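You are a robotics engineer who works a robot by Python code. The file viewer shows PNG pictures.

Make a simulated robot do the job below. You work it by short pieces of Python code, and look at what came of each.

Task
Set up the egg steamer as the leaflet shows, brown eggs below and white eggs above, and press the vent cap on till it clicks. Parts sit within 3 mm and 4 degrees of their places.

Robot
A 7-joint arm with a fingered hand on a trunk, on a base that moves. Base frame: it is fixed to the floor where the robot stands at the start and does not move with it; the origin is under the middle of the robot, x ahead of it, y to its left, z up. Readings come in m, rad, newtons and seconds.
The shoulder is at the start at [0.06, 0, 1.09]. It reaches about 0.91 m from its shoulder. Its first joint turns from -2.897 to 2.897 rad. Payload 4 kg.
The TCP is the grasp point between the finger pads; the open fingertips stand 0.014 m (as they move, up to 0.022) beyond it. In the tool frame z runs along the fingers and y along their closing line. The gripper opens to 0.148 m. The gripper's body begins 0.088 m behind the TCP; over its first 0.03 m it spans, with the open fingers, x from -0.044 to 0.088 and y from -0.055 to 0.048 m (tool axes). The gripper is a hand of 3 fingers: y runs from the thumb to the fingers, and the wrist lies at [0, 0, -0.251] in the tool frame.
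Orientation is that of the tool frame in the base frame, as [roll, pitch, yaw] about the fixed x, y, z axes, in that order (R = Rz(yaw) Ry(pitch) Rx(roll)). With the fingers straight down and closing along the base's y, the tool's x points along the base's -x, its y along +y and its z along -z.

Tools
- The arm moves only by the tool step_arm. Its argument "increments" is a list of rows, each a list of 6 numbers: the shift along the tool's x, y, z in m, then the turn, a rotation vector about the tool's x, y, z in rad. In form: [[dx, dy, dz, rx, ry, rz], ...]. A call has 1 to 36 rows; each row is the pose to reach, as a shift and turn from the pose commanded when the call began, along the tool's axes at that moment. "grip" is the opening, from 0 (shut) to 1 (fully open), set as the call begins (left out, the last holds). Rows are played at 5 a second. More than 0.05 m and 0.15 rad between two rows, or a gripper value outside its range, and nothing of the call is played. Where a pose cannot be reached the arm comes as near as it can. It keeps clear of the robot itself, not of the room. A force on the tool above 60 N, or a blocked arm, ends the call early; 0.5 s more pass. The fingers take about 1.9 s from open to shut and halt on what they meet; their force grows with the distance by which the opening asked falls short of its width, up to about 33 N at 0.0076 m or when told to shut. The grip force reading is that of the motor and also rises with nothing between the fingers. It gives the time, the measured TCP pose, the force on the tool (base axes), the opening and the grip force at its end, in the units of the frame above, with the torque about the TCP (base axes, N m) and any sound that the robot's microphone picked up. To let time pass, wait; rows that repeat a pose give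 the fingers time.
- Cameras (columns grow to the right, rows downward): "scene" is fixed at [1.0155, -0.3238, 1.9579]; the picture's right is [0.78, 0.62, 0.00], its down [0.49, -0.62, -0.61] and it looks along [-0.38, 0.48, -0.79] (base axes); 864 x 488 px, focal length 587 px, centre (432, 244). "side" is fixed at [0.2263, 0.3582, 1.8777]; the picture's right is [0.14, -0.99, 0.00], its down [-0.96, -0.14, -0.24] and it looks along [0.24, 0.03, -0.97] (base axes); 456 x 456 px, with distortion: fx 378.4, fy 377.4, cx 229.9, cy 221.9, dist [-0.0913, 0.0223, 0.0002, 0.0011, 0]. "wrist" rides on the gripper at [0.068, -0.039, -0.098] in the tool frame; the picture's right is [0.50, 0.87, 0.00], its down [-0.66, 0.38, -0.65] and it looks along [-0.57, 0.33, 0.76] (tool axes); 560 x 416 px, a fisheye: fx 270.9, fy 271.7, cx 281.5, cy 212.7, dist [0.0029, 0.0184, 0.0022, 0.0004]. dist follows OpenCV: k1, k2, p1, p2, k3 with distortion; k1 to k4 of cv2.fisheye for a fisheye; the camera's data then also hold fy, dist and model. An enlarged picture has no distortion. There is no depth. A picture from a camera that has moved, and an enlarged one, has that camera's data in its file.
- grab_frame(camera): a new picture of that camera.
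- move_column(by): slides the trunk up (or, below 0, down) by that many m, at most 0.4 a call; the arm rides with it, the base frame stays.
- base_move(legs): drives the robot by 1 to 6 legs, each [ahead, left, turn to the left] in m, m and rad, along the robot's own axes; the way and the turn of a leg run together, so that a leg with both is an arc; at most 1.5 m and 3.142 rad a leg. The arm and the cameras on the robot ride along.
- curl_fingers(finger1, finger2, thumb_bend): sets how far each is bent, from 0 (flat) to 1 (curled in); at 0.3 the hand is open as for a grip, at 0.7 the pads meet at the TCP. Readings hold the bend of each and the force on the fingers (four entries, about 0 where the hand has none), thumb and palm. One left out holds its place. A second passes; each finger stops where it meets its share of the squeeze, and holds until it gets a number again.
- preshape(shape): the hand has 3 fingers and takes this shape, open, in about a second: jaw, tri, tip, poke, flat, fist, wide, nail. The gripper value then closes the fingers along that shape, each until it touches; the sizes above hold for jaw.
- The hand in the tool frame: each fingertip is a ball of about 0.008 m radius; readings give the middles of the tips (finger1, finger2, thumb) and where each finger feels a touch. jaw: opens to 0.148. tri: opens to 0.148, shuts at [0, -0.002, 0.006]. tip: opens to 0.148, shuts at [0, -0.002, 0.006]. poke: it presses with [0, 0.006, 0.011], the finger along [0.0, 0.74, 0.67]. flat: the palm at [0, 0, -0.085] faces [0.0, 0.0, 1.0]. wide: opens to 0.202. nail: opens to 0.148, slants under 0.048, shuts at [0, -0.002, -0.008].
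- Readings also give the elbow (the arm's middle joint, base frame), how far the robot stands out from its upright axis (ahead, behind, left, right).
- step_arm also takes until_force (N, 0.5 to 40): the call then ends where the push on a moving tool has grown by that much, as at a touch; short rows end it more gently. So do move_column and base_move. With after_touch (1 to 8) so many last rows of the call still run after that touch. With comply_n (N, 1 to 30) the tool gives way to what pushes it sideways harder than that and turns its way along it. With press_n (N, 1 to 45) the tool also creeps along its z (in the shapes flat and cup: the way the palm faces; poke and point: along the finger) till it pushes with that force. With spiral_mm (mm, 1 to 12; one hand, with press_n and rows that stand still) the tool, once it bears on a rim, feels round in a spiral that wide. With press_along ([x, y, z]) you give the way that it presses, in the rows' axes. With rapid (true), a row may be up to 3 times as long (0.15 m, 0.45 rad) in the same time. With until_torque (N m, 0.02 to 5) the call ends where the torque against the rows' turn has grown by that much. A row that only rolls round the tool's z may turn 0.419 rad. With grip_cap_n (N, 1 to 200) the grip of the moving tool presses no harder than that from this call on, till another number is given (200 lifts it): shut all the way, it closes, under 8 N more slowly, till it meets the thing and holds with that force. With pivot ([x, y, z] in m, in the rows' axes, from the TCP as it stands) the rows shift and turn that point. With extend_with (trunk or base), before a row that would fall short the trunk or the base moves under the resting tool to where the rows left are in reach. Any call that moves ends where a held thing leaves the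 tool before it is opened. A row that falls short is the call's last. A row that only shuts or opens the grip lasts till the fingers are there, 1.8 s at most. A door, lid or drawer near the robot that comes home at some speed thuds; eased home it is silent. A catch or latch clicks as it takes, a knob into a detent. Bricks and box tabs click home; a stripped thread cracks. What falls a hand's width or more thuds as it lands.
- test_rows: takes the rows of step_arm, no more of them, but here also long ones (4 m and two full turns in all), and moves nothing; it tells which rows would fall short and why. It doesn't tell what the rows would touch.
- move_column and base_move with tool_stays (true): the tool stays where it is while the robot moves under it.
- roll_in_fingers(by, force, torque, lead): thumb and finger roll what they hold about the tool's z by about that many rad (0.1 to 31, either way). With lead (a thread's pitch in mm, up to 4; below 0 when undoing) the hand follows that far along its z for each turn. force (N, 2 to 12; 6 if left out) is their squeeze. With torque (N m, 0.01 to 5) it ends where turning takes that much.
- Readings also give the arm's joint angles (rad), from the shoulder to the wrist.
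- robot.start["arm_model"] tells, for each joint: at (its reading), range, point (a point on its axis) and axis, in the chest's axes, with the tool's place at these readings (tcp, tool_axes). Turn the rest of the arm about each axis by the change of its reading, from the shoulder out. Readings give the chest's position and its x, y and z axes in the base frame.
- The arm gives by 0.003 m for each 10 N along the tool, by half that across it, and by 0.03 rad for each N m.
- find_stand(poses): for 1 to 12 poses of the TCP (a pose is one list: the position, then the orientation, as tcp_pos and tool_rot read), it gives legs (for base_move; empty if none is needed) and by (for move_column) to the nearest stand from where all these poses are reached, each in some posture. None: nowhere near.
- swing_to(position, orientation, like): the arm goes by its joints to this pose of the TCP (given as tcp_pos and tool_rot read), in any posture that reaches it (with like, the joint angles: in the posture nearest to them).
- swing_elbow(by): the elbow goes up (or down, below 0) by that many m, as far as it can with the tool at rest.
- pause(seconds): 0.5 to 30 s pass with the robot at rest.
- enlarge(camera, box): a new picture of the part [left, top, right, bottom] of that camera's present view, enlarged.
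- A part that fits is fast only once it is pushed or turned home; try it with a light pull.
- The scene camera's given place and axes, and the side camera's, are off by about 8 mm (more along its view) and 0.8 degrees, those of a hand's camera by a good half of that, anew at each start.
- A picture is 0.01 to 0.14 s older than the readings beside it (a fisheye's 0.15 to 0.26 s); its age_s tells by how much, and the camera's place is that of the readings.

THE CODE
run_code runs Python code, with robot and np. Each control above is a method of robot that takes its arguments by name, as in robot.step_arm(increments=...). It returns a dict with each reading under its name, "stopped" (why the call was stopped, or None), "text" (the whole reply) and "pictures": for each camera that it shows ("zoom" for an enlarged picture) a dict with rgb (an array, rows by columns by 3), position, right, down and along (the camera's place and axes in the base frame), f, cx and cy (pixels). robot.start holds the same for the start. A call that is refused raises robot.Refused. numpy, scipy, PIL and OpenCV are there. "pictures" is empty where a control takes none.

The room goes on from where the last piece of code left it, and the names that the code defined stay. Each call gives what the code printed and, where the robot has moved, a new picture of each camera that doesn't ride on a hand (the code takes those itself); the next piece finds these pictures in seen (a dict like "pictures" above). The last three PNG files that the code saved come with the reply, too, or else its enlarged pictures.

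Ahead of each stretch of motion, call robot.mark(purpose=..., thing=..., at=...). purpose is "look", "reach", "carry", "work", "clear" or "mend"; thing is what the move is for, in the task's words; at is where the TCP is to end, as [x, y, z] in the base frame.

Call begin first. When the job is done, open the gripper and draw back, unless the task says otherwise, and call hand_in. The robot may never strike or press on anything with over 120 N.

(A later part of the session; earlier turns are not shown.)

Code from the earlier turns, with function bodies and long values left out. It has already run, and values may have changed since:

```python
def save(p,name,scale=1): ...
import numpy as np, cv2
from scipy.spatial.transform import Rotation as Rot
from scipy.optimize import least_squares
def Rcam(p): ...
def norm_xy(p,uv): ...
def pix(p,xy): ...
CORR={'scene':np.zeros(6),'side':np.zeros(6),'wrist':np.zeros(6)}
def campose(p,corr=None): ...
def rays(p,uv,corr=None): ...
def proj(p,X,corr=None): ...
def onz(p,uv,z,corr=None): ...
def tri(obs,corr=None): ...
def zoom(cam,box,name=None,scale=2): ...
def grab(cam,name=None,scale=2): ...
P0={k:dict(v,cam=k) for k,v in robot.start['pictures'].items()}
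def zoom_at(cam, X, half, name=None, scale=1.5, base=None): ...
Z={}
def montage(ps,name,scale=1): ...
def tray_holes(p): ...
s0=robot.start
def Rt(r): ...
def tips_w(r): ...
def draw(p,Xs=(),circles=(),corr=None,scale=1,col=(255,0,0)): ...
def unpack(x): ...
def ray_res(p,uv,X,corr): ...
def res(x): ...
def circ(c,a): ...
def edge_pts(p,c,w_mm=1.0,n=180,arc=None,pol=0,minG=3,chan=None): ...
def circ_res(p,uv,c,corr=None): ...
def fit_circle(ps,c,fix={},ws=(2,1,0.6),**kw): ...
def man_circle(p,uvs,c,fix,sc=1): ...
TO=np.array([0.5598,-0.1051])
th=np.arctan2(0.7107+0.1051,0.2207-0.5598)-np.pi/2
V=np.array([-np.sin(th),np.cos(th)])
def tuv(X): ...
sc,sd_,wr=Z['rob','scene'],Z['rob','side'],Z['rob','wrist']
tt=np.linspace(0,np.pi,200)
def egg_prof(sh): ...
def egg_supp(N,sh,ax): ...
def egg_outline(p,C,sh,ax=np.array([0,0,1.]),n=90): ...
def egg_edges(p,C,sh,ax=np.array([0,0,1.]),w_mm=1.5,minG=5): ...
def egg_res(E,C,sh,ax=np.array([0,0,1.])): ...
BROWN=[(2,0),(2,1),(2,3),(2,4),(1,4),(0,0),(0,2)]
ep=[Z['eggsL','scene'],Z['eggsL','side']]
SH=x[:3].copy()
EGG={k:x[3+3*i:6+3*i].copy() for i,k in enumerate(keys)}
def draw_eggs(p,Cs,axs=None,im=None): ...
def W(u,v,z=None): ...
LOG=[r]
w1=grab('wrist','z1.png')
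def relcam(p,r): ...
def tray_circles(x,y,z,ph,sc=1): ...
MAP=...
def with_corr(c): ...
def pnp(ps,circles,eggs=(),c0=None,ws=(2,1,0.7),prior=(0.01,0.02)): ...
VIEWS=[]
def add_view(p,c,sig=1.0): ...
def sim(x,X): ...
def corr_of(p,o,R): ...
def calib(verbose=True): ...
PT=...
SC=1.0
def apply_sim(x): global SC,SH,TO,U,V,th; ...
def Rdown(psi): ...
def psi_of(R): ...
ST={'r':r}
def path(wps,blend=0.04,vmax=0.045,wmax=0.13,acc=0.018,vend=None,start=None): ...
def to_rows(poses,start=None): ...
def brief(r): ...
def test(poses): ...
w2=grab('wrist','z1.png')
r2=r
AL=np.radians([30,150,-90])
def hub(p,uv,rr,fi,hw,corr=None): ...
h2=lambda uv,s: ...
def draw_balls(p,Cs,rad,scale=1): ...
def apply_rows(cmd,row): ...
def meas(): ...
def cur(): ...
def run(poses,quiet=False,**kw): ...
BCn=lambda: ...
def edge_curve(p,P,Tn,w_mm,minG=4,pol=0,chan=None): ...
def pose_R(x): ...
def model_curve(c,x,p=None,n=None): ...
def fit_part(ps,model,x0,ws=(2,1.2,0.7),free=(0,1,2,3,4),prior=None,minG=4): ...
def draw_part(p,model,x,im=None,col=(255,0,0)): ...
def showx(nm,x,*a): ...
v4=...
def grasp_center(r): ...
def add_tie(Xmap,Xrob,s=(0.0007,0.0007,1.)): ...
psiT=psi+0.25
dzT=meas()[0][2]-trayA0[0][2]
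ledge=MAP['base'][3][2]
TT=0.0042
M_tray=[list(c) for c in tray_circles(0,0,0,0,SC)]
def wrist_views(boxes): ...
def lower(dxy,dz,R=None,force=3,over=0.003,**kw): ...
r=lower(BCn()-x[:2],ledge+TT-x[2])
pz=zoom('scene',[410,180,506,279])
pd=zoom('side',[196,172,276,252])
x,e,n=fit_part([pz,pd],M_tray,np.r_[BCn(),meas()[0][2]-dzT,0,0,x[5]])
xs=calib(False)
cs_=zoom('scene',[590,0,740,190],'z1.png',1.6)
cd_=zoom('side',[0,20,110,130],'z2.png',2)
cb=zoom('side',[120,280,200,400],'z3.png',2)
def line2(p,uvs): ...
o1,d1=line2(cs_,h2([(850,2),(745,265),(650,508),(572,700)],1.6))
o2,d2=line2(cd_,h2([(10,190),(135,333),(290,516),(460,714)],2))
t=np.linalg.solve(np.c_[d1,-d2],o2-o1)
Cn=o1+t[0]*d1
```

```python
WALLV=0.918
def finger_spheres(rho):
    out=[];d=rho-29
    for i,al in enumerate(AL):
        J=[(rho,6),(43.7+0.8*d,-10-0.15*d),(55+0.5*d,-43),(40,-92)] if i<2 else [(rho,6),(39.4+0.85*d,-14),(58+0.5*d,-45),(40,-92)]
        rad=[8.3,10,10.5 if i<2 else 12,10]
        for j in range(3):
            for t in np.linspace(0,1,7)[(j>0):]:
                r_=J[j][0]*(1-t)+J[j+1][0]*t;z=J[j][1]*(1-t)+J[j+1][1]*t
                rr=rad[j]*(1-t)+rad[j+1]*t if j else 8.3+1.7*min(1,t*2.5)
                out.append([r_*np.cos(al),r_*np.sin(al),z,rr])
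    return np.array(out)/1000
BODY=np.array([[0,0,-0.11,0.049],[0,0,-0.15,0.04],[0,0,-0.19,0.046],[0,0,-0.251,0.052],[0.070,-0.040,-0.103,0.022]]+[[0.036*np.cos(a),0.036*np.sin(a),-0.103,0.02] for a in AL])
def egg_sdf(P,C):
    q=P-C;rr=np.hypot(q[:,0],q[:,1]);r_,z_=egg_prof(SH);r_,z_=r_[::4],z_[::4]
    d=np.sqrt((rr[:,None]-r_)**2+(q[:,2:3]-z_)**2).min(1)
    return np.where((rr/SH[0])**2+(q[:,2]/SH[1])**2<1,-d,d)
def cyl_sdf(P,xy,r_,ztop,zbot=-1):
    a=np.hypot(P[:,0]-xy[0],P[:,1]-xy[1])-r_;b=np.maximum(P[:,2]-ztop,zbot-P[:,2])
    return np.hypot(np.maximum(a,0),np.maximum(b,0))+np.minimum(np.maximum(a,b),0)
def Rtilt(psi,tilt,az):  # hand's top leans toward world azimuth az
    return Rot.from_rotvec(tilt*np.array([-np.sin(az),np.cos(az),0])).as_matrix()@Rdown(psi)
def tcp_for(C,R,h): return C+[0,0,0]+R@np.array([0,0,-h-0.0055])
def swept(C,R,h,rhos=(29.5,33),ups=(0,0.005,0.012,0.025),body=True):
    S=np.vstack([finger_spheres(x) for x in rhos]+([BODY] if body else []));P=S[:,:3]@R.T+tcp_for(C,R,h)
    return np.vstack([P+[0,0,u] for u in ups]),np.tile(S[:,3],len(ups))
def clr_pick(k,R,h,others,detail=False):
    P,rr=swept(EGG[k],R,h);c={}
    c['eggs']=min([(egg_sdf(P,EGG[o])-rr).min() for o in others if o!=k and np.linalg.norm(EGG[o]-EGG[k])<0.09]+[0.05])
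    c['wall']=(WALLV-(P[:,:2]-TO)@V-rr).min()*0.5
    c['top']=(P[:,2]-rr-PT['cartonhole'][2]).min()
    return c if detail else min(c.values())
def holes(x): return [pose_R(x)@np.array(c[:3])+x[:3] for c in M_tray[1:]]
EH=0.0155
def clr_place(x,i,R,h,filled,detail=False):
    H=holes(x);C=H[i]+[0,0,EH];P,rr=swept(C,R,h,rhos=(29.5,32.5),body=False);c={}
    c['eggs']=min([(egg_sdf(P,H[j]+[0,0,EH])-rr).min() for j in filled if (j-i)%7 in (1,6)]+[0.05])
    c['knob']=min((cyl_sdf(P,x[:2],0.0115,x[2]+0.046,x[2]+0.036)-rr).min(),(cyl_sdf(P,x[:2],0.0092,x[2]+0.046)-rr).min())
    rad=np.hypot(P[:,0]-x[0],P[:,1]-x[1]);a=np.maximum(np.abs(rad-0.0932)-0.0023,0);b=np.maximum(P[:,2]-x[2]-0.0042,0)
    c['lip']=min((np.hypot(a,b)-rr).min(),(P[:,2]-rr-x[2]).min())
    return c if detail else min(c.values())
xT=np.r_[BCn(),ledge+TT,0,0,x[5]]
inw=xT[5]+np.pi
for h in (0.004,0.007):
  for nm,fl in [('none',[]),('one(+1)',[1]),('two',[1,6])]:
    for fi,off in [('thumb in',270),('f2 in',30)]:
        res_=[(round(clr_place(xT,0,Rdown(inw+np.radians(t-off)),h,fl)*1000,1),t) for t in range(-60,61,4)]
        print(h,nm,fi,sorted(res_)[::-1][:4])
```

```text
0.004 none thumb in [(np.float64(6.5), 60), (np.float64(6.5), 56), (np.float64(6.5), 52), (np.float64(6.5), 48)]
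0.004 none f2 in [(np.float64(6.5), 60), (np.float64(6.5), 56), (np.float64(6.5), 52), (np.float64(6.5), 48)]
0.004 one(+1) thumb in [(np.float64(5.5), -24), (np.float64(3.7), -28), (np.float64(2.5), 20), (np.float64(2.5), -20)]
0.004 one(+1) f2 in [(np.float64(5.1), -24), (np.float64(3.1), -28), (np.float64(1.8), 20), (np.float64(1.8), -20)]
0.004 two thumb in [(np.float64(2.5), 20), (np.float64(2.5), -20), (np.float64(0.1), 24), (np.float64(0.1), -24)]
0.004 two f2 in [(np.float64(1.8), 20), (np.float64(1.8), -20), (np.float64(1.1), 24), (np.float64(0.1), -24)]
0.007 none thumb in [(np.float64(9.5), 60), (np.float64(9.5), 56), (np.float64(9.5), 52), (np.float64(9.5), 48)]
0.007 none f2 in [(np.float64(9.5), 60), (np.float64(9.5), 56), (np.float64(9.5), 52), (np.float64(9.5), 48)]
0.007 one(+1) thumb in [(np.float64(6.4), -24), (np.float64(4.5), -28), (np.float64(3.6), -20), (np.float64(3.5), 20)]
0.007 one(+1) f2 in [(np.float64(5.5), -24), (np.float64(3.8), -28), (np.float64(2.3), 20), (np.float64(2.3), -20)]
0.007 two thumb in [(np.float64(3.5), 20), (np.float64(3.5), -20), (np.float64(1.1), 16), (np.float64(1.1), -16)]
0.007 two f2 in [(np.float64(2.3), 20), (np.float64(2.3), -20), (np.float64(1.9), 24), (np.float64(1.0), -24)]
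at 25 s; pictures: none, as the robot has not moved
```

```python
import time
def search_pick(k,others,tilts=(0,),h=0.005,psis=None,top=3):
    out=[]
    for tl in tilts:
        for az in ([0] if tl==0 else (-120,-90,-60)):
            best=[]
            for ps in (psis if psis is not None else range(-40,140,3)):
                R=Rtilt(th+np.radians(ps),np.radians(tl),th+np.radians(az))
                best.append((round(float(clr_pick(k,R,h,others))*1000,1),ps,tl,az))
            out.append(sorted(best)[::-1][:top])
    return out
t0=time.time()
rem=list(EGG)
for k in [(0,0),(2,0)]:
    print(k)
    for o in search_pick(k,rem,(0,6,10,14)): print('  ',o)
print(time.time()-t0)
```

```text
(0, 0)
   [(0.2, 26, 0, 0), (-0.1, 29, 0, 0), (-0.9, 32, 0, 0)]
   [(1.7, 32, 6, -120), (1.0, 35, 6, -120), (0.4, 38, 6, -120)]
   [(1.7, 32, 6, -90), (1.4, 35, 6, -90), (0.8, 38, 6, -90)]
   [(1.6, 32, 6, -60), (1.0, 35, 6, -60), (0.4, 38, 6, -60)]
   [(2.4, 35, 10, -120), (2.3, 38, 10, -120), (1.7, 41, 10, -120)]
   [(2.9, 38, 10, -90), (2.5, 35, 10, -90), (2.4, 41, 10, -90)]
   [(2.7, 35, 10, -60), (2.1, 38, 10, -60), (1.6, 41, 10, -60)]
   [(3.7, 41, 14, -120), (3.2, 44, 14, -120), (3.2, 38, 14, -120)]
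   [(4.6, 41, 14, -90), (4.2, 44, 14, -90), (3.8, 47, 14, -90)]
   [(2.6, 35, 14, -60), (2.2, 38, 14, -60), (2.1, 56, 14, -60)]
(2, 0)
   [(-0.0, 92, 0, 0), (-0.0, -28, 0, 0), (-0.1, -25, 0, 0)]
   [(1.7, -31, 6, -120), (1.0, 86, 6, -120), (1.0, -34, 6, -120)]
   [(1.5, 86, 6, -90), (1.5, -34, 6, -90), (1.3, -31, 6, -90)]
   [(1.3, -31, 6, -60), (1.1, 86, 6, -60), (1.1, -34, 6, -60)]
   [(2.8, -34, 10, -120), (2.2, 83, 10, -120), (2.2, -37, 10, -120)]
   [(3.0, 83, 10, -90), (3.0, -37, 10, -90), (2.4, 80, 10, -90)]
   [(2.3, 83, 10, -60), (2.3, -37, 10, -60), (2.0, -34, 10, -60)]
   [(2.4, -37, 14, -120), (2.2, -34, 14, -120), (1.9, 83, 14, -120)]
   [(4.6, -40, 14, -90), (4.2, 80, 14, -90), (3.5, 77, 14, -90)]
   [(3.7, 80, 14, -60), (3.7, -40, 14, -60), (3.2, 77, 14, -60)]
3.561476230621338
at 25 s; pictures: none, as the robot has not moved
```

```python
PS=np.arange(-150,76,3)
def plan_eggs(order,hole_order,rem,xT,psi_start,h=0.005):
    rem=list(rem);filled=[];stages=[]
    for k,hi in zip(order,hole_order):
        if k[1]==0:
            tl=np.radians(12);hh=0.004
            cands=[(ps,clr_pick(k,Rtilt(th+np.radians(ps),tl,th-np.pi/2),hh,rem)) for ps in range(-60,90,3)]
            ps,c=max(cands,key=lambda t:t[1]-abs(t[0]-30)*2e-6);Rp=Rtilt(th+np.radians(ps),tl,th-np.pi/2)
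            pick=[(ps,c,Rp,hh)]
            place=[(q,clr_place(xT,hi,(Rq:=Rot.from_rotvec([0,0,np.radians(q-ps)]).as_matrix()@Rp),hh,filled),Rq,hh) for q in PS]
        else:
            pick=[(ps,clr_pick(k,Rdown(th+np.radians(ps)),h,rem),Rdown(th+np.radians(ps)),h) for ps in PS]
            place=[(q,clr_place(xT,hi,Rdown(th+np.radians(q)),h,filled),Rdown(th+np.radians(q)),h) for q in PS]
        stages+=[pick,place];rem.remove(k);filled.append(hi)
    prev=[(psi_start,0.,[])]
    for st in stages:
        cb=min(max(c for _,c,_,_ in st),0.007);cur_=[]
        for e in st:
            pen=max(0,cb-e[1])*1000*(60 if cb>0.0045 else 200)+0.05*abs(e[0]+20)
            b=min(prev,key=lambda p:p[1]+abs(p[0]-e[0])**1.3/3)
            cur_.append((e[0],b[1]+abs(b[0]-e[0])**1.3/3+pen,b[2]+[e]))
        prev=cur_
    b=min(prev,key=lambda p:p[1])
    return b[1],[dict(k=k,hole=hi,pick=b[2][2*i],place=b[2][2*i+1]) for i,(k,hi) in enumerate(zip(order,hole_order))]
print([round(np.degrees(np.arctan2(*(H-xT[:3])[1::-1])-th)%360) for H in holes(xT)])
def show_plan(c,pl):
    print('cost',round(c));
    for e in pl: print('  ',e['k'],'hole',e['hole'],'pick',e['pick'][0],round(e['pick'][1]*1000,1),'place',e['place'][0],round(e['place'][1]*1000,1))
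t0=time.time();PL=[]
for order,ho in [([(2,4),(1,4),(2,3),(0,0),(2,0),(2,1),(0,2)],[5,6,4,0,3,1,2]),
                 ([(2,4),(1,4),(2,3),(0,0),(2,0),(2,1),(0,2)],[3,4,5,6,0,1,2]),
                 ([(2,4),(1,4),(2,3),(0,0),(2,0),(2,1),(0,2)],[1,0,6,5,4,3,2]),
                 ([(2,4),(1,4),(2,3),(2,0),(0,0),(2,1),(0,2)],[5,4,3,6,0,1,2])]:
    PL.append(plan_eggs(order,ho,EGG,xT,np.degrees(psiT-th)));show_plan(*PL[-1])
print(time.time()-t0)
```

```text
[347, 39, 90, 142, 193, 244, 296]
cost 1212
   (2, 4) hole 5 pick -9 9.0 place -9 7.5
   (1, 4) hole 6 pick -9 8.8 place -9 5.1
   (2, 3) hole 4 pick -21 7.2 place -42 5.3
   (0, 0) hole 0 pick 39 3.7 place -123 4.0
   (2, 0) hole 3 pick 81 3.6 place -90 5.3
   (2, 1) hole 1 pick -54 7.6 place -27 6.0
   (0, 2) hole 2 pick 30 1.5 place 21 2.4
cost 608
   (2, 4) hole 3 pick -9 9.0 place -9 7.5
   (1, 4) hole 4 pick -9 8.8 place 9 4.6
   (2, 3) hole 5 pick 21 7.4 place 60 4.8
   (0, 0) hole 6 pick 39 3.7 place 75 1.6
   (2, 0) hole 0 pick 81 3.6 place 39 5.0
   (2, 1) hole 1 pick -39 7.9 place -27 6.0
   (0, 2) hole 2 pick 30 1.5 place 21 2.4
cost 485
   (2, 4) hole 1 pick -9 9.0 place -9 7.5
   (1, 4) hole 0 pick -9 8.8 place -6 4.5
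   (2, 3) hole 6 pick 21 7.4 place 60 4.7
   (0, 0) hole 5 pick 39 3.7 place 54 3.3
   (2, 0) hole 4 pick 81 3.6 place -39 5.4
   (2, 1) hole 3 pick -39 7.9 place 27 6.0
   (0, 2) hole 2 pick 30 1.5 place 21 2.4
cost 784
   (2, 4) hole 5 pick -15 11.0 place -21 7.5
   (1, 4) hole 4 pick -30 12.1 place -42 5.3
   (2, 3) hole 3 pick -9 10.0 place 27 6.0
   (2, 0) hole 6 pick 81 3.6 place 69 3.0
   (0, 0) hole 0 pick 39 3.7 place -123 4.0
   (2, 1) hole 1 pick -54 7.6 place -27 6.0
   (0, 2) hole 2 pick 30 1.5 place 21 2.4
12.18723750114441
at 25 s; pictures: none, as the robot has not moved
```

```python
import itertools,functools
_cp,_cl=clr_pick,clr_place;_c1={};_c2={}
def clr_pick(k,R,h,others,detail=False):
    if detail: return _cp(k,R,h,others,True)
    key=(k,R.round(3).tobytes(),h,tuple(sorted(o for o in others if np.linalg.norm(EGG[o]-EGG[k])<0.09)))
    if key not in _c1: _c1[key]=_cp(k,R,h,others)
    return _c1[key]
def clr_place(x,i,R,h,filled,detail=False):
    if detail: return _cl(x,i,R,h,filled,True)
    key=(x.round(4).tobytes(),i,R.round(3).tobytes(),h,tuple(sorted(j for j in filled if (j-i)%7 in (1,6))))
    if key not in _c2: _c2[key]=_cl(x,i,R,h,filled)
    return _c2[key]
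def hole_orders(lasts):
    out=[]
    for last in lasts:
        seq=[(last+1+i)%7 for i in range(6)]
        for bits in itertools.product([0,1],repeat=5):
            s=list(seq);o=[s.pop(0 if b else -1) for b in bits]+s
            out.append(o[::-1]+[last])
    return out
t0=time.time();PL=[]
for order in [[(2,4),(1,4),(2,3),(0,0),(2,0),(2,1),(0,2)],[(0,0),(2,0),(2,1),(2,4),(1,4),(2,3),(0,2)],[(2,4),(1,4),(2,3),(2,0),(0,0),(2,1),(0,2)]]:
    for ho in hole_orders([2,3]):
        if time.time()-t0>50: break
        PL.append(plan_eggs(order,ho,EGG,xT,np.degrees(psiT-th)))
PL.sort(key=lambda t:t[0]);print(len(PL),time.time()-t0)
for p_ in PL[:3]: show_plan(*p_)
```

```text
136 50.00271987915039
cost 454
   (0, 0) hole 1 pick 39 3.7 place 36 5.3
   (2, 0) hole 0 pick 81 3.6 place 39 3.5
   (2, 1) hole 6 pick 69 8.7 place 60 4.7
   (2, 4) hole 5 pick -6 7.0 place 9 5.0
   (1, 4) hole 4 pick -18 9.8 place -42 5.3
   (2, 3) hole 2 pick -12 9.7 place 24 5.7
   (0, 2) hole 3 pick 30 1.5 place 72 2.7
cost 463
   (0, 0) hole 1 pick 39 3.7 place 36 5.3
   (2, 0) hole 0 pick 81 3.6 place 39 3.5
   (2, 1) hole 6 pick 69 8.7 place 60 4.7
   (2, 4) hole 5 pick -6 7.0 place 9 5.0
   (1, 4) hole 4 pick -18 9.8 place -42 5.3
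   (2, 3) hole 3 pick -9 10.0 place 27 6.0
   (0, 2) hole 2 pick 30 1.5 place 21 2.4
cost 465
   (0, 0) hole 5 pick 39 3.7 place 57 5.4
   (2, 0) hole 6 pick 81 3.6 place 69 3.0
   (2, 1) hole 0 pick 69 8.7 place 42 5.4
   (2, 4) hole 4 pick -9 9.0 place -42 5.3
   (1, 4) hole 1 pick -33 12.1 place -27 6.0
   (2, 3) hole 2 pick -3 11.4 place 24 5.7
   (0, 2) hole 3 pick 30 1.5 place 72 2.7
at 25 s; pictures: none, as the robot has not moved
```

```python
best=[p_ for p_ in PL if p_[1][0]['k']==(2,4)][0];show_plan(*best);PLAN=best[1]
e=PLAN[0];k=e['k'];Rp=e['pick'][2];hh=e['pick'][3]
gp=tcp_for(EGG[k],Rp,hh)
robot.mark(purpose='reach',thing='brown egg',at=list(map(float,gp)))
p0,R0=cur()
pl=[(p0,R0)]+path([(np.r_[p0[:2],0.955],None),(np.r_[gp[:2],0.945],Rp),(gp+[0,0,0.04],None)],blend=[0.025,0.035])
r=run(pl,grip=0.345);print(len(pl),r['fingertips'])
w=grab('wrist','z1.png')
pz=zoom('scene',[410,190,506,279]);pd=zoom('side',[196,172,276,252])
x,e_,n=fit_part([pz,pd],M_tray[1:],xT,free=range(6));showx('tray',x,e_,n,'want z',ledge+TT)
save(draw_part(pz,M_tray[1:],x),'z2.png',1.5)
```

```text
cost 472
   (2, 4) hole 0 pick -12 11.0 place -18 7.5
   (1, 4) hole 1 pick -21 10.3 place -27 6.0
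   (2, 3) hole 6 pick 15 11.2 place 60 4.7
   (0, 0) hole 5 pick 39 3.7 place 54 3.3
   (2, 0) hole 4 pick 81 3.6 place -39 5.4
   (2, 1) hole 2 pick -39 7.9 place 24 5.7
   (0, 2) hole 3 pick 30 1.5 place 72 2.7
t=29.5 tcp=[0.4798, 0.5401, 0.8867] rot=[3.141, 0.001, -2.948] F=[-0.7, -0.2, 0.4] open=0.0497 gf=0.1 ff=[0.1, 0.0, 0.1, 0.1, 0.0, 0.0] stop=None
   joints allow a turn about the tool's z of: [4.712, -2.967]
   err mm [-0.7 -1.1 -1.2] mrad [ 1. -1.  4.]
10 [[0.0291, 0.0172, 0.0062], [-0.0286, 0.0165, 0.0057], [0.0001, -0.0327, 0.0061]]
tray xy-base mm [ 0.58 -0.37] z 0.8641 tilt deg [-0.12  0.1 ] yaw 10.5 0.101 303 want z 0.8631453484975765
at 30 s; pictures: scene, side, z1.png, z2.png
```

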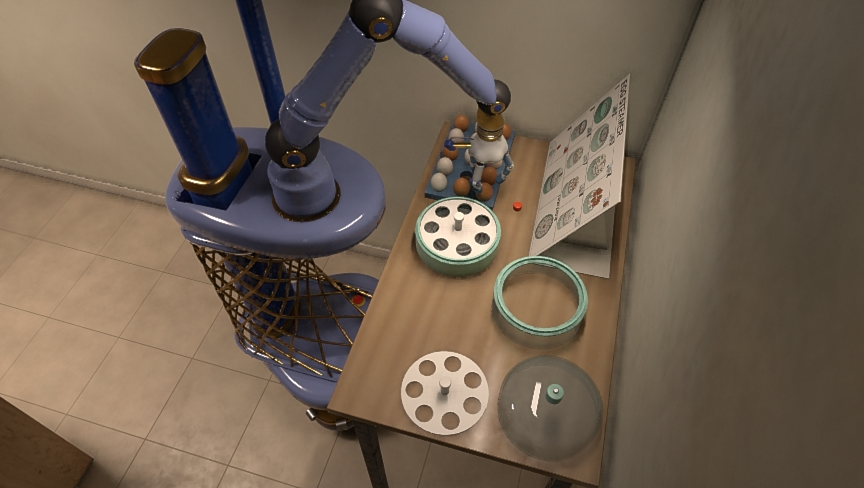

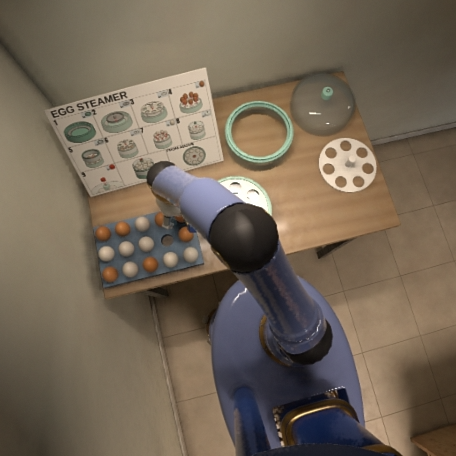

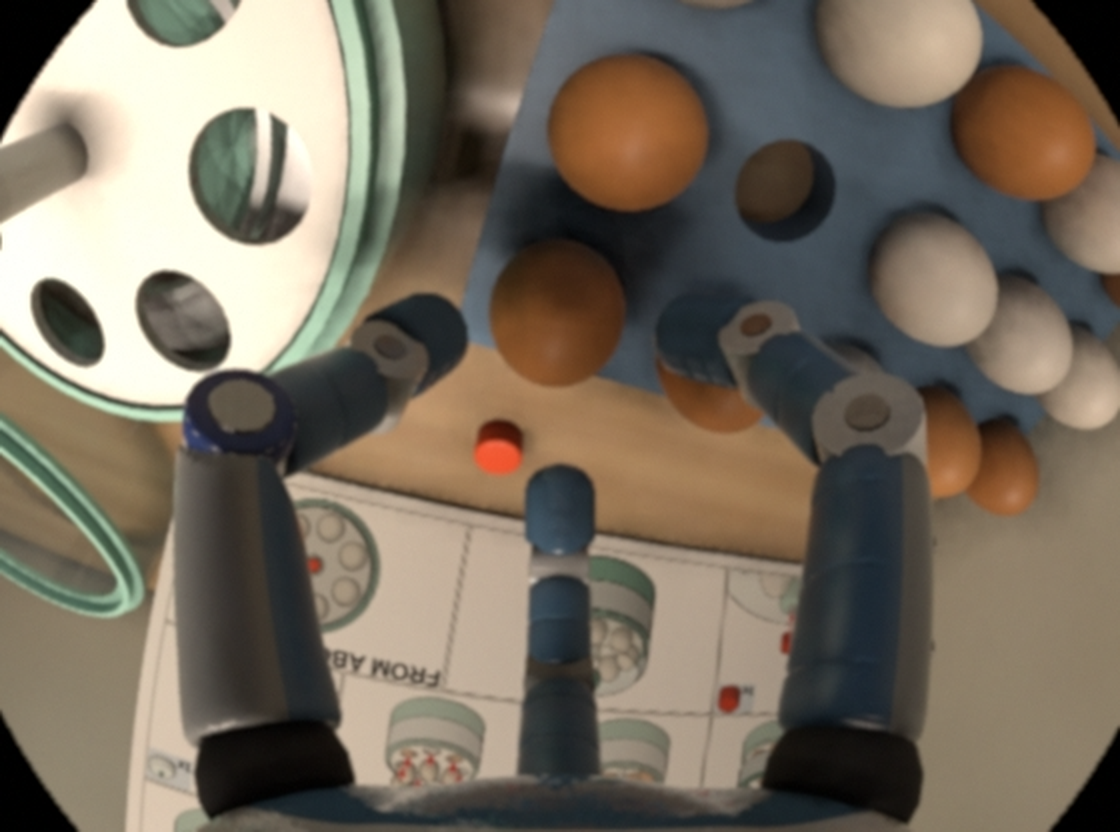

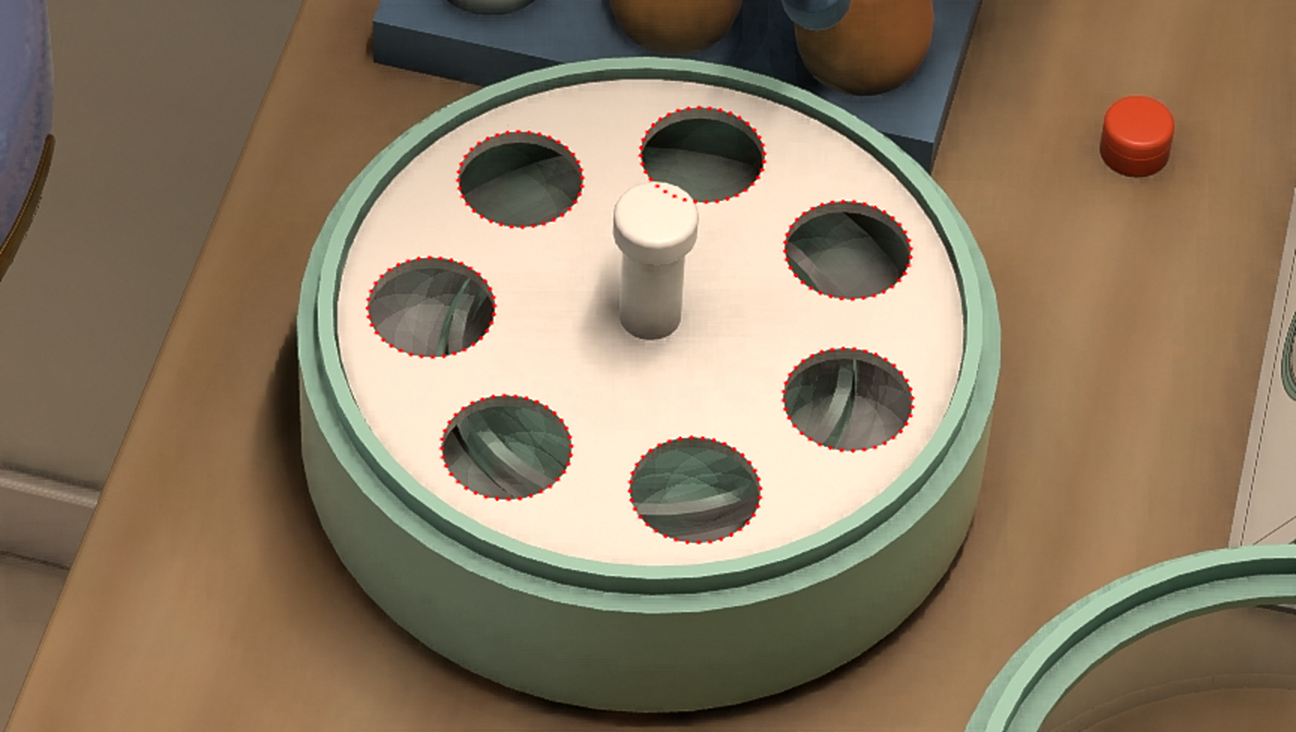

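```python
xT=x.copy()
def world_circles(model,x): return [np.r_[pose_R(x)@np.array(c[:3])+x[:3],c[3]] for c in model]
MAP['trayA']=world_circles(M_tray[1:],xT)
v=wrist_views([[235,15,375,205],[420,0,560,200],[0,0,200,200]])
c,e_,n=pnp(v,MAP['trayA']+MAP['base'][1:3],[EGG[q] for q in [(2,4),(1,4),(0,3),(0,2),(1,2)]],ws=(1.5,1,0.7));print(c*1000,e_,n)
add_view(v[0],c);xs=calib();
def fit_egg(ps,C,ax=np.zeros(2),ws=(2,1.2,0.7),tilt=True,minG=5):
    y=np.r_[C,ax];y0=y.copy()
    AX=lambda y:Rot.from_rotvec([y[3],y[4],0]).as_matrix()[:,2]
    for w_ in ws:
        E=[egg_edges(p,y[:3],SH,AX(y),w_,minG) for p in ps]
        s=least_squares(lambda y:np.r_[egg_res(E,y[:3],SH,AX(y)),(y-y0)/np.r_[[.01]*3,[.3 if tilt else 1e-4]*2]*0.2],y,loss='cauchy',f_scale=max(0.12,w_/6),x_scale=[.001]*3+[.03]*2);y=s.x
    sd=np.sqrt(np.diag(np.linalg.pinv(s.jac.T@s.jac)))*0.15
    return y,AX(y),round(float(np.median(np.abs(s.fun))),3),len(s.fun),sd
with with_corr(c):
    y,ax,e_,n,sd=fit_egg([v[0]],EGG[k]);print((y[:3]-EGG[k])*1000,np.degrees(y[3:]),e_,n,sd*1000)
    montage([draw_eggs(p,EGG.values()) for p in v[:2]],'z1.png',1.5)
```

```text
[ 3.20402244 -2.27150454 -3.86034693 -1.92349823  2.68928834 -5.91068643] 0.12469595937406736 746
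sim [-0.15 -0.06  0.12 -0.57 -1.09] +- [0.39 0.4  3.07 0.95 0.85]
handeye [ 2.14 -3.02 -3.45 -0.68  2.32 -4.75] +- [0.46 2.01 2.33 0.49 0.79 0.87]
[[-0.  -1.   1.5 -0.  -1.3 -0.4]
 [-0.9 -1.5 -0.2 -0.1 -1.6  0.4]
 [ 0.   0.1 -0.2  0.3  0.9  0.4]
 [ 0.   2.6  0.8  0.6  1.6 -0.5]
 [-0.8 -1.9 -1.2  0.3  0.5  0.5]
 [ 1.8  1.4 -0.8 -1.  -0.  -0.6]]
[ 0.7 -1.  -0.9 -0.1  0.4 -0.9 -0.2 -0.5  1.1 -1.  -0.8 -0.8 -0.5  0.
 -0.6  0.  -0.2 -0.9 -0.3  0.9 -0.  -0.1 -0.8  0.   0.5 -0.4  0. ]
[-0.2510796  -0.02753015  0.03132222] [-0.16894949  1.30467202] 0.051 93 [0.12160342 0.09536576 0.27937107 9.27848059 9.36479564]
at 30 s; pictures: z1.png
```

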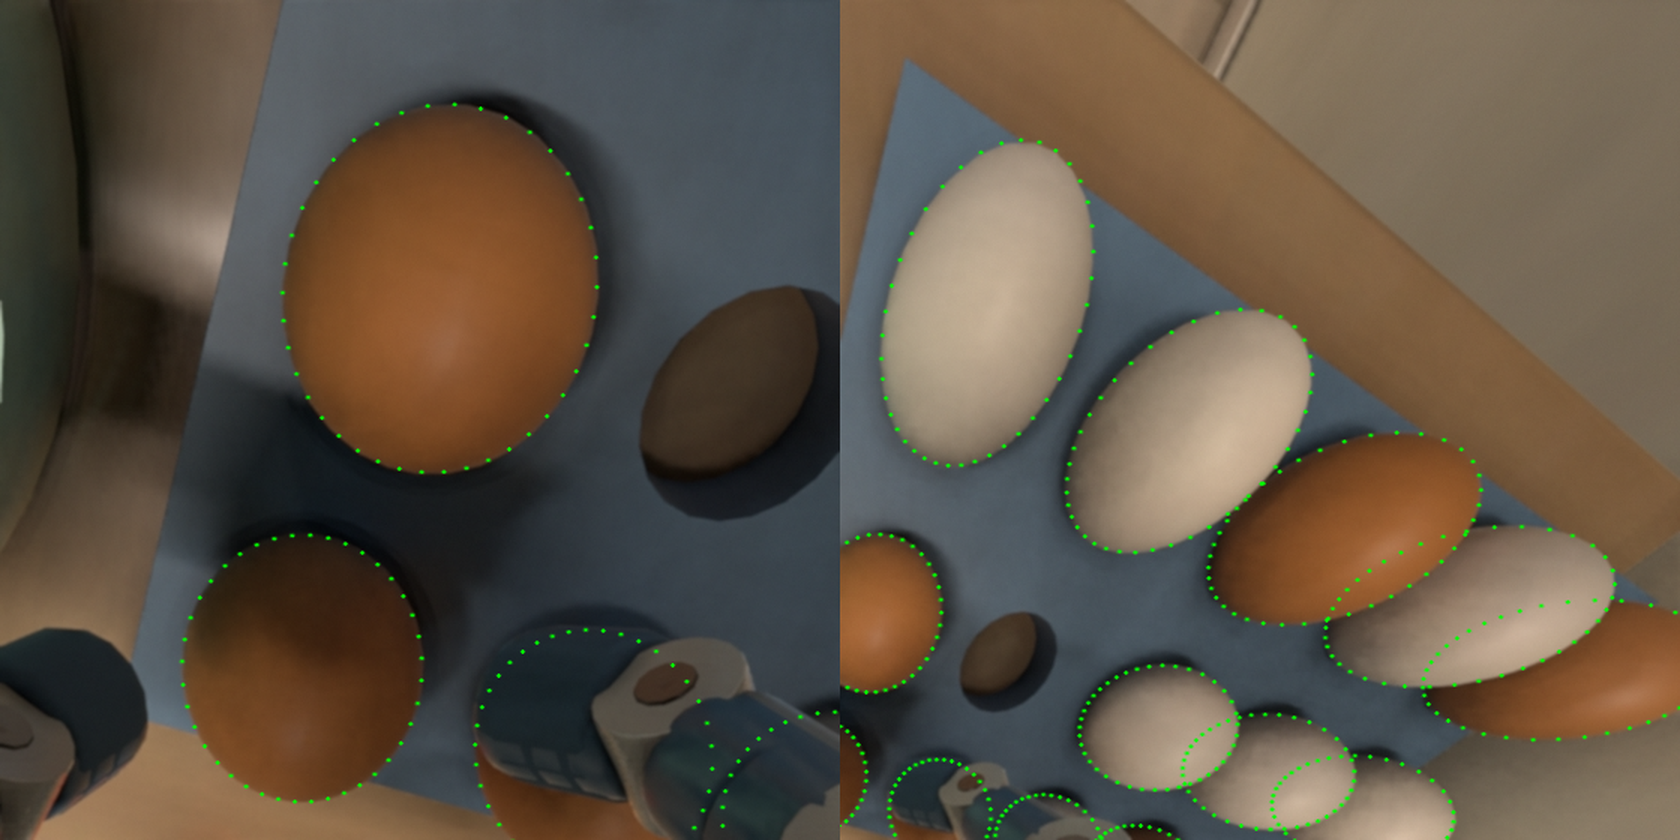

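```python
apply_sim(xs)
xT[:3]=sim(xs,xT[:3]);xT[5]+=xs[3]
MOUNT=[]
def note_mount(p,r):
    R=Rt(r);MOUNT.append(np.r_[R.T@(p['position']-np.array(r['tcp_pos'])),Rot.from_matrix(R.T@Rcam(p)).as_rotvec()])
note_mount(P0['wrist'],s0);note_mount(w1,LOG[0]);note_mount(w2,r2);note_mount(w,ST['r'])
def true_tool(o,R):
    m=np.mean(MOUNT,0);Rm=Rot.from_rotvec(m[3:]).as_matrix();h=CORR['wrist']
    om=m[:3]+Rm@h[:3];Rm=Rm@Rot.from_rotvec(h[3:]).as_matrix();Rtool=R@Rm.T
    return o-Rtool@om,Rtool
pt,Rtt=true_tool(VIEWS[-1]['o'],VIEWS[-1]['R']);print((pt-cur()[0])*1000,(meas()[0]-cur()[0])*1000,np.std(MOUNT,0)*1000)
gp=tcp_for(EGG[k],Rp,hh)
corrv=np.clip(cur()[0]-0.5*(pt+meas()[0]),-0.0015,0.0015)*0.7
r=run(path([(gp+corrv,Rp)]))
r=run([cur()],grip=0.0,grip_cap_n=8);print(r['fingertips'],grasp_center(r),EGG[k])
w=grab('wrist','z1.png');note_mount(w,r)
```

```text
[-0.62792679 -0.43764522 -1.13877757] [-0.65426257 -1.05589965 -1.22859544] [0.21330851 0.32256079 0.78092527 0.83885215 1.11857808 0.94994244]
t=30.6 tcp=[0.4802, 0.5407, 0.8484] rot=[3.141, -0.001, -2.948] F=[0.7, -0.3, -0.6] open=0.0497 gf=0.0 ff=[0.0, 0.1, 0.0, 0.0, 0.0, 0.1] stop=None
   joints allow a turn about the tool's z of: [4.712, -2.967]
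   err mm [-0.7 -0.8 -0.5] mrad [0. 1. 4.]
t=31.8 tcp=[0.4803, 0.5409, 0.8484] rot=[3.141, 0.001, -2.948] F=[0.3, 0.6, 0.3] open=0.037 gf=5.5 ff=[4.9, 5.5, 0.0, 0.1, 4.3, 0.0] stop=None
   mean force: [0.33, 0.16, 0.2]
   touch: [[0.0175, 0.0105, 0.0067], [-0.0189, 0.0109, 0.0079], [-0.0007, -0.0199, 0.0074]]
   joints allow a turn about the tool's z of: [4.712, -2.967]
   err mm [-0.6 -0.6 -0.5] mrad [ 1. -1.  4.]
[[0.0221, 0.0133, 0.0059], [-0.0242, 0.0139, 0.0064], [-0.0006, -0.0263, 0.0057]] (array([0.48143419, 0.54149536, 0.84240144]), array([-0.00122154,  0.00036248,  0.006     ]), np.float64(0.026669719924956467)) [0.48048826 0.5409308  0.83756009]
at 32 s; pictures: scene, side, z1.png
```

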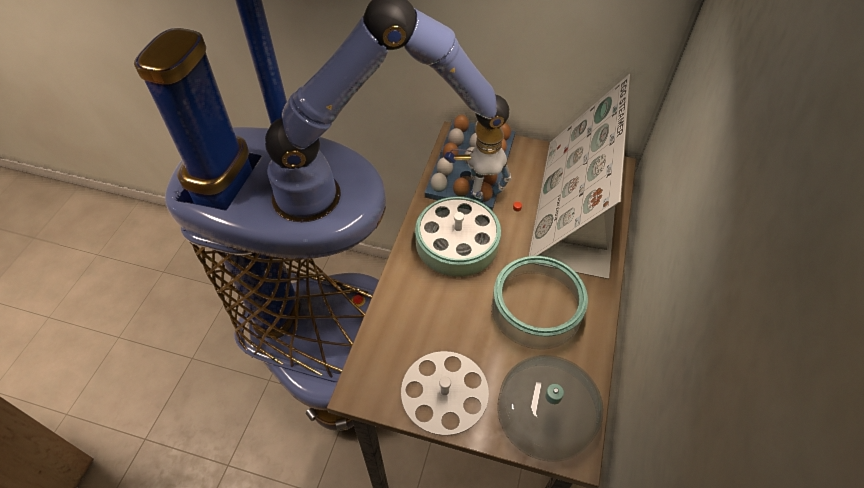

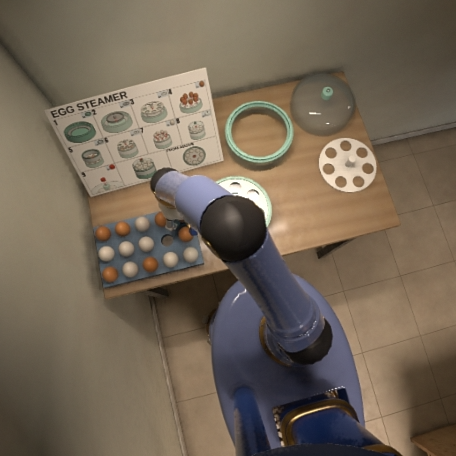

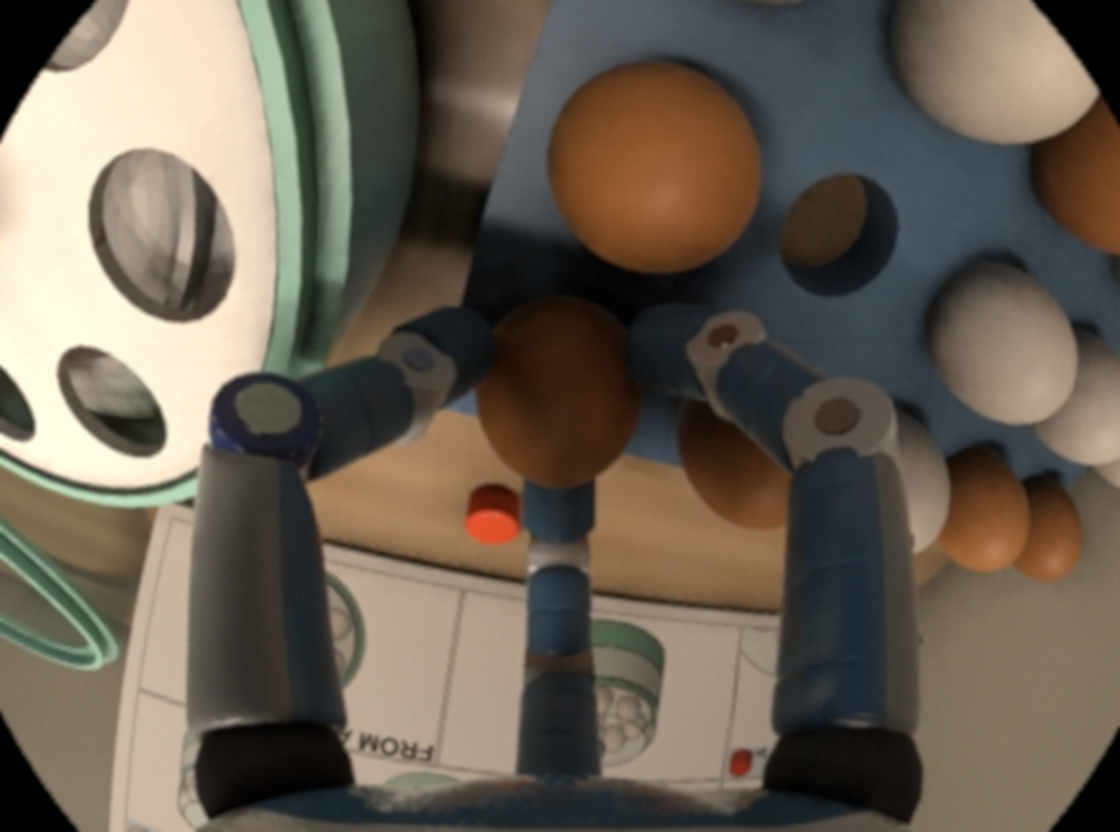

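```python
def egg_in_tool(k): 
    p,R=meas();return R.T@(EGG[k]-p),R.T@np.array([0,0,1.])
def carry_egg(e,xT,hover=0.016,zc=None):
    k=e['k'];p0,R0=cur();Rq=e['place'][2];H=holes(xT)[e['hole']];C=H+[0,0,EH]
    gq=tcp_for(C,Rq,e['place'][3]);zc=zc or xT[2]+0.046+0.0385+0.02
    robot.mark(purpose='carry',thing=('brown' if k in BROWN else 'white')+' egg',at=list(map(float,gq)))
    wp=[(np.r_[p0[:2],0.915],None)] if zc>1.0 else []
    up=np.r_[p0[:2],zc]
    pl=path([(up,None),(np.r_[gq[:2],zc],Rq),(gq+[0,0,hover],None)],blend=[0.045 if zc<1 else 0.07,0.03],vmax=0.042,acc=0.016)
    r=run(pl);return C
def look_egg(e,xT,C,rem,filled,name='z1.png'):
    p,R=meas();C0=p+R@np.array([0,0,e['place'][3]+0.0055])
    vw=wrist_views([[205,95,355,265],[90,0,470,260]]);note_mount(vw[0],ST['r'])
    circs=[c for j,c in enumerate(world_circles(M_tray[1:],xT)) if j not in filled and j!=e['hole']]
    c,e1,n1=pnp(vw[1:],circs+RIMS,[holes(xT)[j]+[0,0,EH] for j in filled],ws=(1.5,1,0.7),prior=(0.001,0.002))
    ps=zoom_at('scene',C0,0.05);pd=zoom_at('side',C0,0.05)
    with with_corr(c):
        y1,_,e2,n2,sd1=fit_egg([vw[0]],C0)
        y,ax,e3,n3,sd=fit_egg([vw[0],ps],y1[:3],y1[3:],ws=(1.2,0.7))
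        print('pnp',((c-CORR['wrist'])*1000).round(1),round(e1,2),n1)
        print('wrist only: off',((y1[:3]-C)*1000).round(1),'tilt',np.degrees(y1[3:]).round(1),e2,n2)
        print('wrist+scene: off',((y[:3]-C)*1000).round(1),'tilt',np.degrees(y[3:]).round(1),e3,n3,'sd',np.degrees(sd[3:]).round(1))
        if name: montage([draw_eggs(vw[0],[y[:3]],[ax]),draw(vw[1],circles=circs+RIMS),draw_eggs(ps,[y[:3]],[ax])[:,150:714]],name)
        o,Rc=campose(vw[0])
    return y,ax,(o,Rc),vw,c
RIMS=MAP['base'][1:3]
rem=list(EGG);filled=[]
e=PLAN[0]
C=carry_egg(e,xT);rem.remove(e['k'])
y,ax,cam,vw,c=look_egg(e,xT,C,rem,filled)
```

```text
t=34.5 tcp=[0.5753, 0.3989, 0.9051] rot=[-3.141, 0.001, -3.055] F=[0.3, -0.6, 0.1] open=0.0378 gf=5.2 ff=[4.9, 5.5, 0.0, 0.1, 4.2, 0.1] stop=None
   touch: [[0.0179, 0.01, 0.0074], [-0.0187, 0.0106, 0.0067], [0.0, -0.02, 0.0062]]
   joints allow a turn about the tool's z of: [5.061, -2.793]
   err mm [ 0.4 -1.2 -0.9] mrad [-1. -1.  2.]
pnp [0. 0. 0. 0. 0. 0.] 0.14 258
wrist only: off [ 0.2  0.  15.8] tilt [-1.7  2.8] 0.031 76
wrist+scene: off [ 0.7  0.3 15.1] tilt [-2.8  4.3] 0.069 104 sd [0.4 0.4]
at 34 s; pictures: scene, side, z1.png
```

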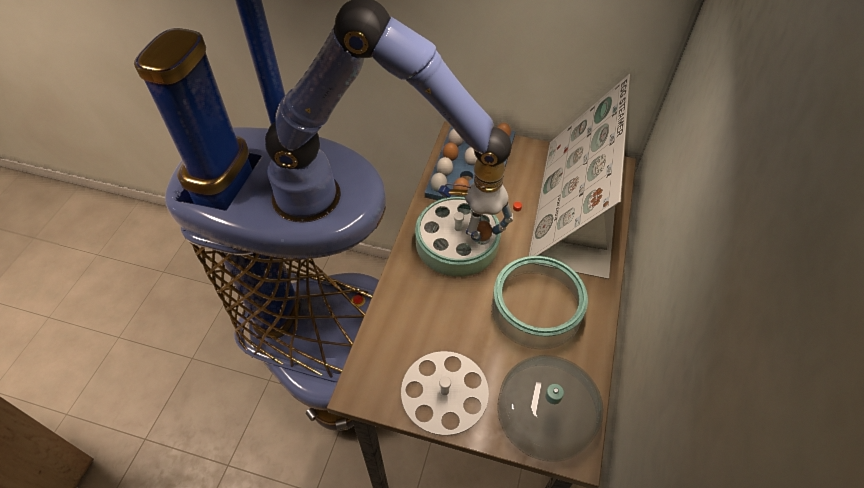

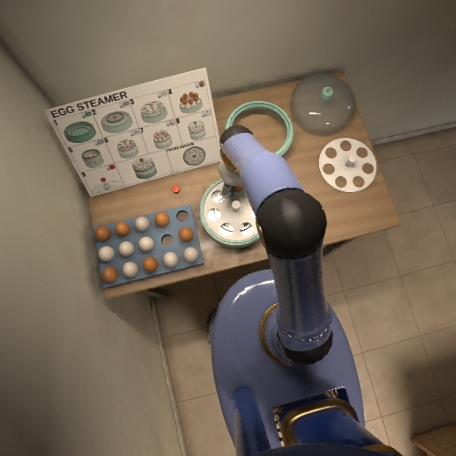

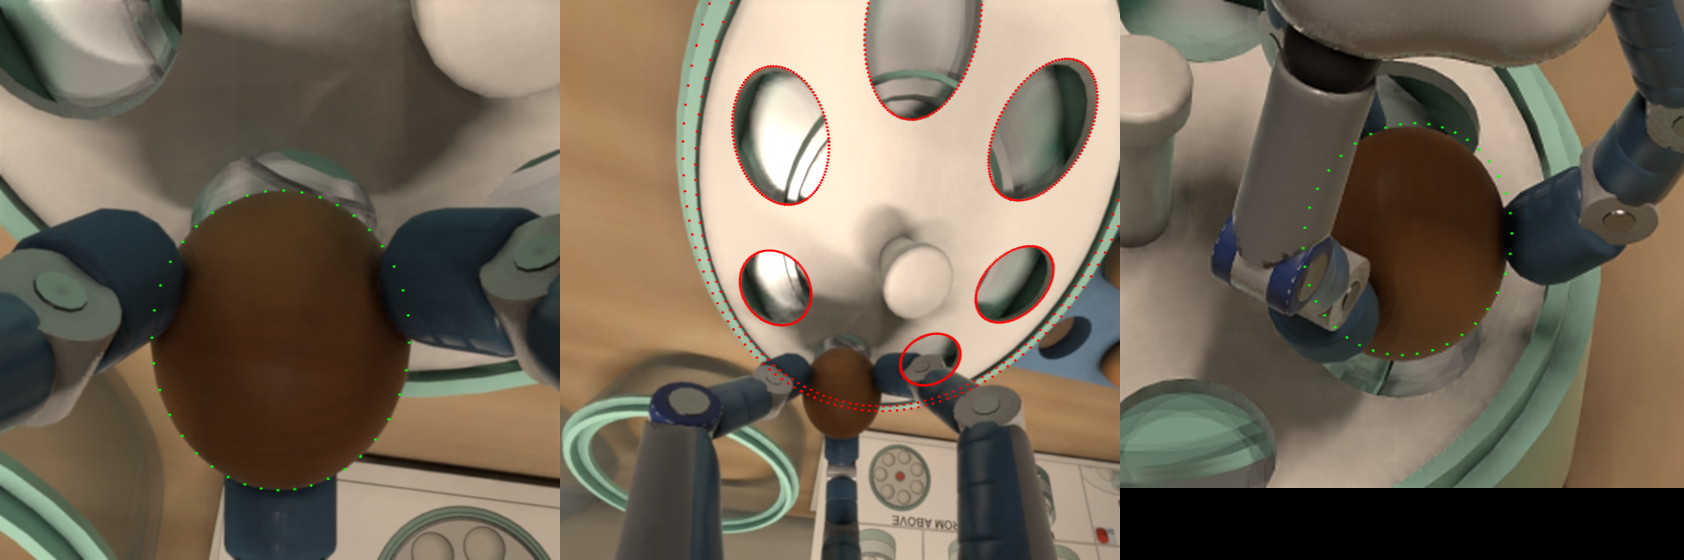

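```python
def egg_prof(sh):
    a,b,k=sh[:3];k2,k3=(list(sh[3:])+[0,0])[:2];c=np.cos(tt)
    return a*np.sin(tt)*(1+k*c+k2*c*c+k3*c**3),-b*c
def vcorr(p,i): return corr_of(p,VIEWS[i]['o'],VIEWS[i]['R'])
sets=[]
for p,i,ks in [(v[0],5,[(2,4),(1,4)]),(v[1],5,[(0,4),(0,3),(0,2),(1,2)]),(v4[1],3,[(0,4),(1,2),(1,4)]),(Z['eggs1','wrist'],1,[(0,4),(1,4),(2,4),(2,3),(2,2)])]:
    with with_corr(vcorr(p,i)):
        for q in ks: sets.append((q,[egg_edges(p,EGG[q],SH,w_mm=1.0)]))
for q in EGG: sets.append((q,[egg_edges(p,EGG[q],SH,w_mm=1.0) for p in ep]))
def fitshape(n):
    def f(x):
        sh=x[:n];out=[]
        for j,(q,E) in enumerate(sets):
            d=x[n+3*j:n+3*j+3];out+=[egg_res(E,EGG[q]+d,sh)*(1 if len(E)==1 else 0.5),d/0.0003*0.05]
        return np.concatenate(out)
    s=least_squares(f,np.r_[np.r_[SH[:3],0,0][:n],np.zeros(3*len(sets))],loss='cauchy',f_scale=0.1,x_scale=np.r_[[.001,.001,.05,.05,.05][:n],[.001]*(3*len(sets))])
    print(n,s.x[:n].round(5),round(s.cost,3),np.median(np.abs(s.fun)).round(3),(s.x[n:].reshape(-1,3).mean(0)*1000).round(2));return s.x[:n]
sh3,sh4,sh5=fitshape(3),fitshape(4),fitshape(5)
SH0=SH.copy()
ps=zoom_at('scene',y[:3],0.05)
for sh in (sh3,sh5):
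    SH=sh
    with with_corr(c):
        y1,_,e2,n2,sd1=fit_egg([vw[0]],y[:3]);print(((y1[:3]-C)*1000).round(1),np.degrees(y1[3:]).round(1),e2,np.degrees(sd1[3:]).round(1))
        y1,_,e2,n2,sd1=fit_egg([ps],y[:3]);print(' scene',((y1[:3]-C)*1000).round(1),np.degrees(y1[3:]).round(1),e2,np.degrees(sd1[3:]).round(1))
    with with_corr(vcorr(v[0],5)):
        for q in [(2,4),(1,4)]:
            y1,_,e2,n2,sd1=fit_egg([v[0]],EGG[q]);print('   carton',q,((y1[:3]-EGG[q])*1000).round(1),np.degrees(y1[3:]).round(1),e2)
    y1,_,e2,n2,sd1=fit_egg([w],EGG[2,4]);print('   at grasp',((y1[:3]-EGG[2,4])*1000).round(1),np.degrees(y1[3:]).round(1),e2)
```

```text
3 [0.02124 0.028   0.04791] 12.373 0.075 [ 0.03 -0.2   0.26]
4 [0.02122 0.02754 0.06159 0.0311 ] 12.239 0.073 [ 0.04 -0.18  0.52]
5 [0.02117 0.02719 0.07411 0.05688 0.05525] 12.142 0.072 [ 0.04 -0.24  1.12]
[ 0.2  0.  16. ] [-1.4  2.3] 0.035 [0.5 0.5]
 scene [ 3.8 -6.5 22.8] [-0.5  1. ] 0.055 [0.9 0.7]
   carton (2, 4) [-0.3 -0.1  0.3] [0.1 0.9] 0.036
   carton (1, 4) [-0.   0.   0.9] [1.1 1.1] 0.027
   at grasp [-0.7 -0.1 -2.1] [-3.8  4.3] 0.094
[ 0.4  0.1 16.7] [-1.4  2.3] 0.029 [0.5 0.6]
 scene [ 0.7 -1.2 15.9] [-2.4  0.5] 0.059 [1.  0.7]
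   carton (2, 4) [-0.3 -0.1  1.1] [0.4 0.6] 0.043
   carton (1, 4) [-0.  -0.   1.8] [1.4 0.9] 0.03
   at grasp [-0.5  0.1 -1.3] [-4.   3.8] 0.127
at 34 s; pictures: 150_zoom.png
```

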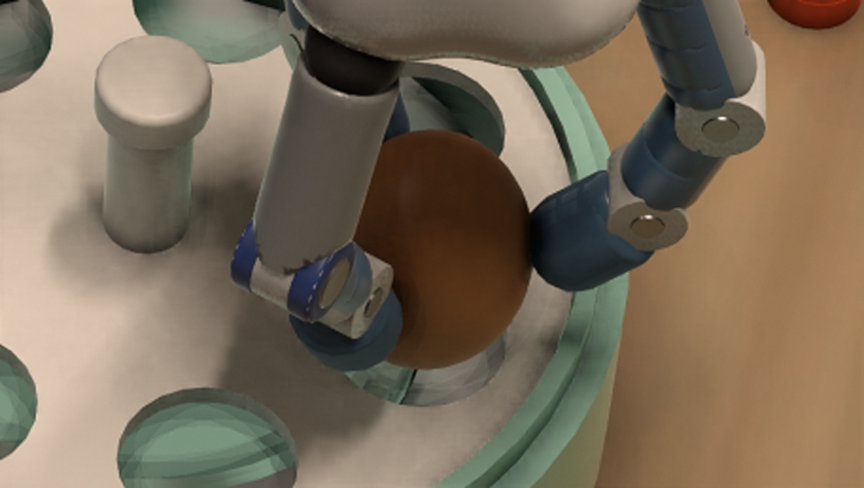

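```python
SH=sh3.copy()
def seat_egg(y,C,gain=0.65,force=2.0):
    p0,R0=cur();dR=Rot.from_rotvec([-gain*y[3],-gain*y[4],0]).as_matrix()
    off=y[:3]-p0; d=C-y[:3]+off-dR@off
    return lower(d[:2],d[2],dR@R0,force=force,over=0.003)
with with_corr(c): y,ax,e2,n2,sd1=fit_egg([vw[0]],y[:3])
r=seat_egg(y,C)
y,ax,cam,vw,c=look_egg(e,xT,C,rem,filled)
```

```text
t=36.5 tcp=[0.5745, 0.3996, 0.8886] rot=[3.127, 0.026, -3.054] F=[0.7, 0.1, 1.1] open=0.0379 gf=6.4 ff=[5.5, 6.2, 0.1, 0.0, 4.7, 0.0] stop=stopped in row 8: the force on the tool changed by as much as was asked; the commanded pose now lies on the row's line, as far along as the tool got
   touch: [[0.0178, 0.0109, 0.0073], [-0.0184, 0.0112, 0.0067], [0.0003, -0.0196, 0.0068]]
   joints allow a turn about the tool's z of: [5.061, -2.793]
   stopped in row 8: the force on the tool changed by as much as was asked; the commanded pose now lies on the row's line, as far along as the tool got
   err mm [ 0.1 -0.3  1.5] mrad [0. 2. 3.]
pnp [0. 0. 0. 0. 0. 0.] 0.12 232
wrist only: off [-2.  -1.4  0.5] tilt [-4.6  7. ] 0.038 60
wrist+scene: off [-1.4 -0.9 -0.4] tilt [-5.7  9.2] 0.094 100 sd [0.4 0.5]
at 36 s; pictures: scene, side, z1.png
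```

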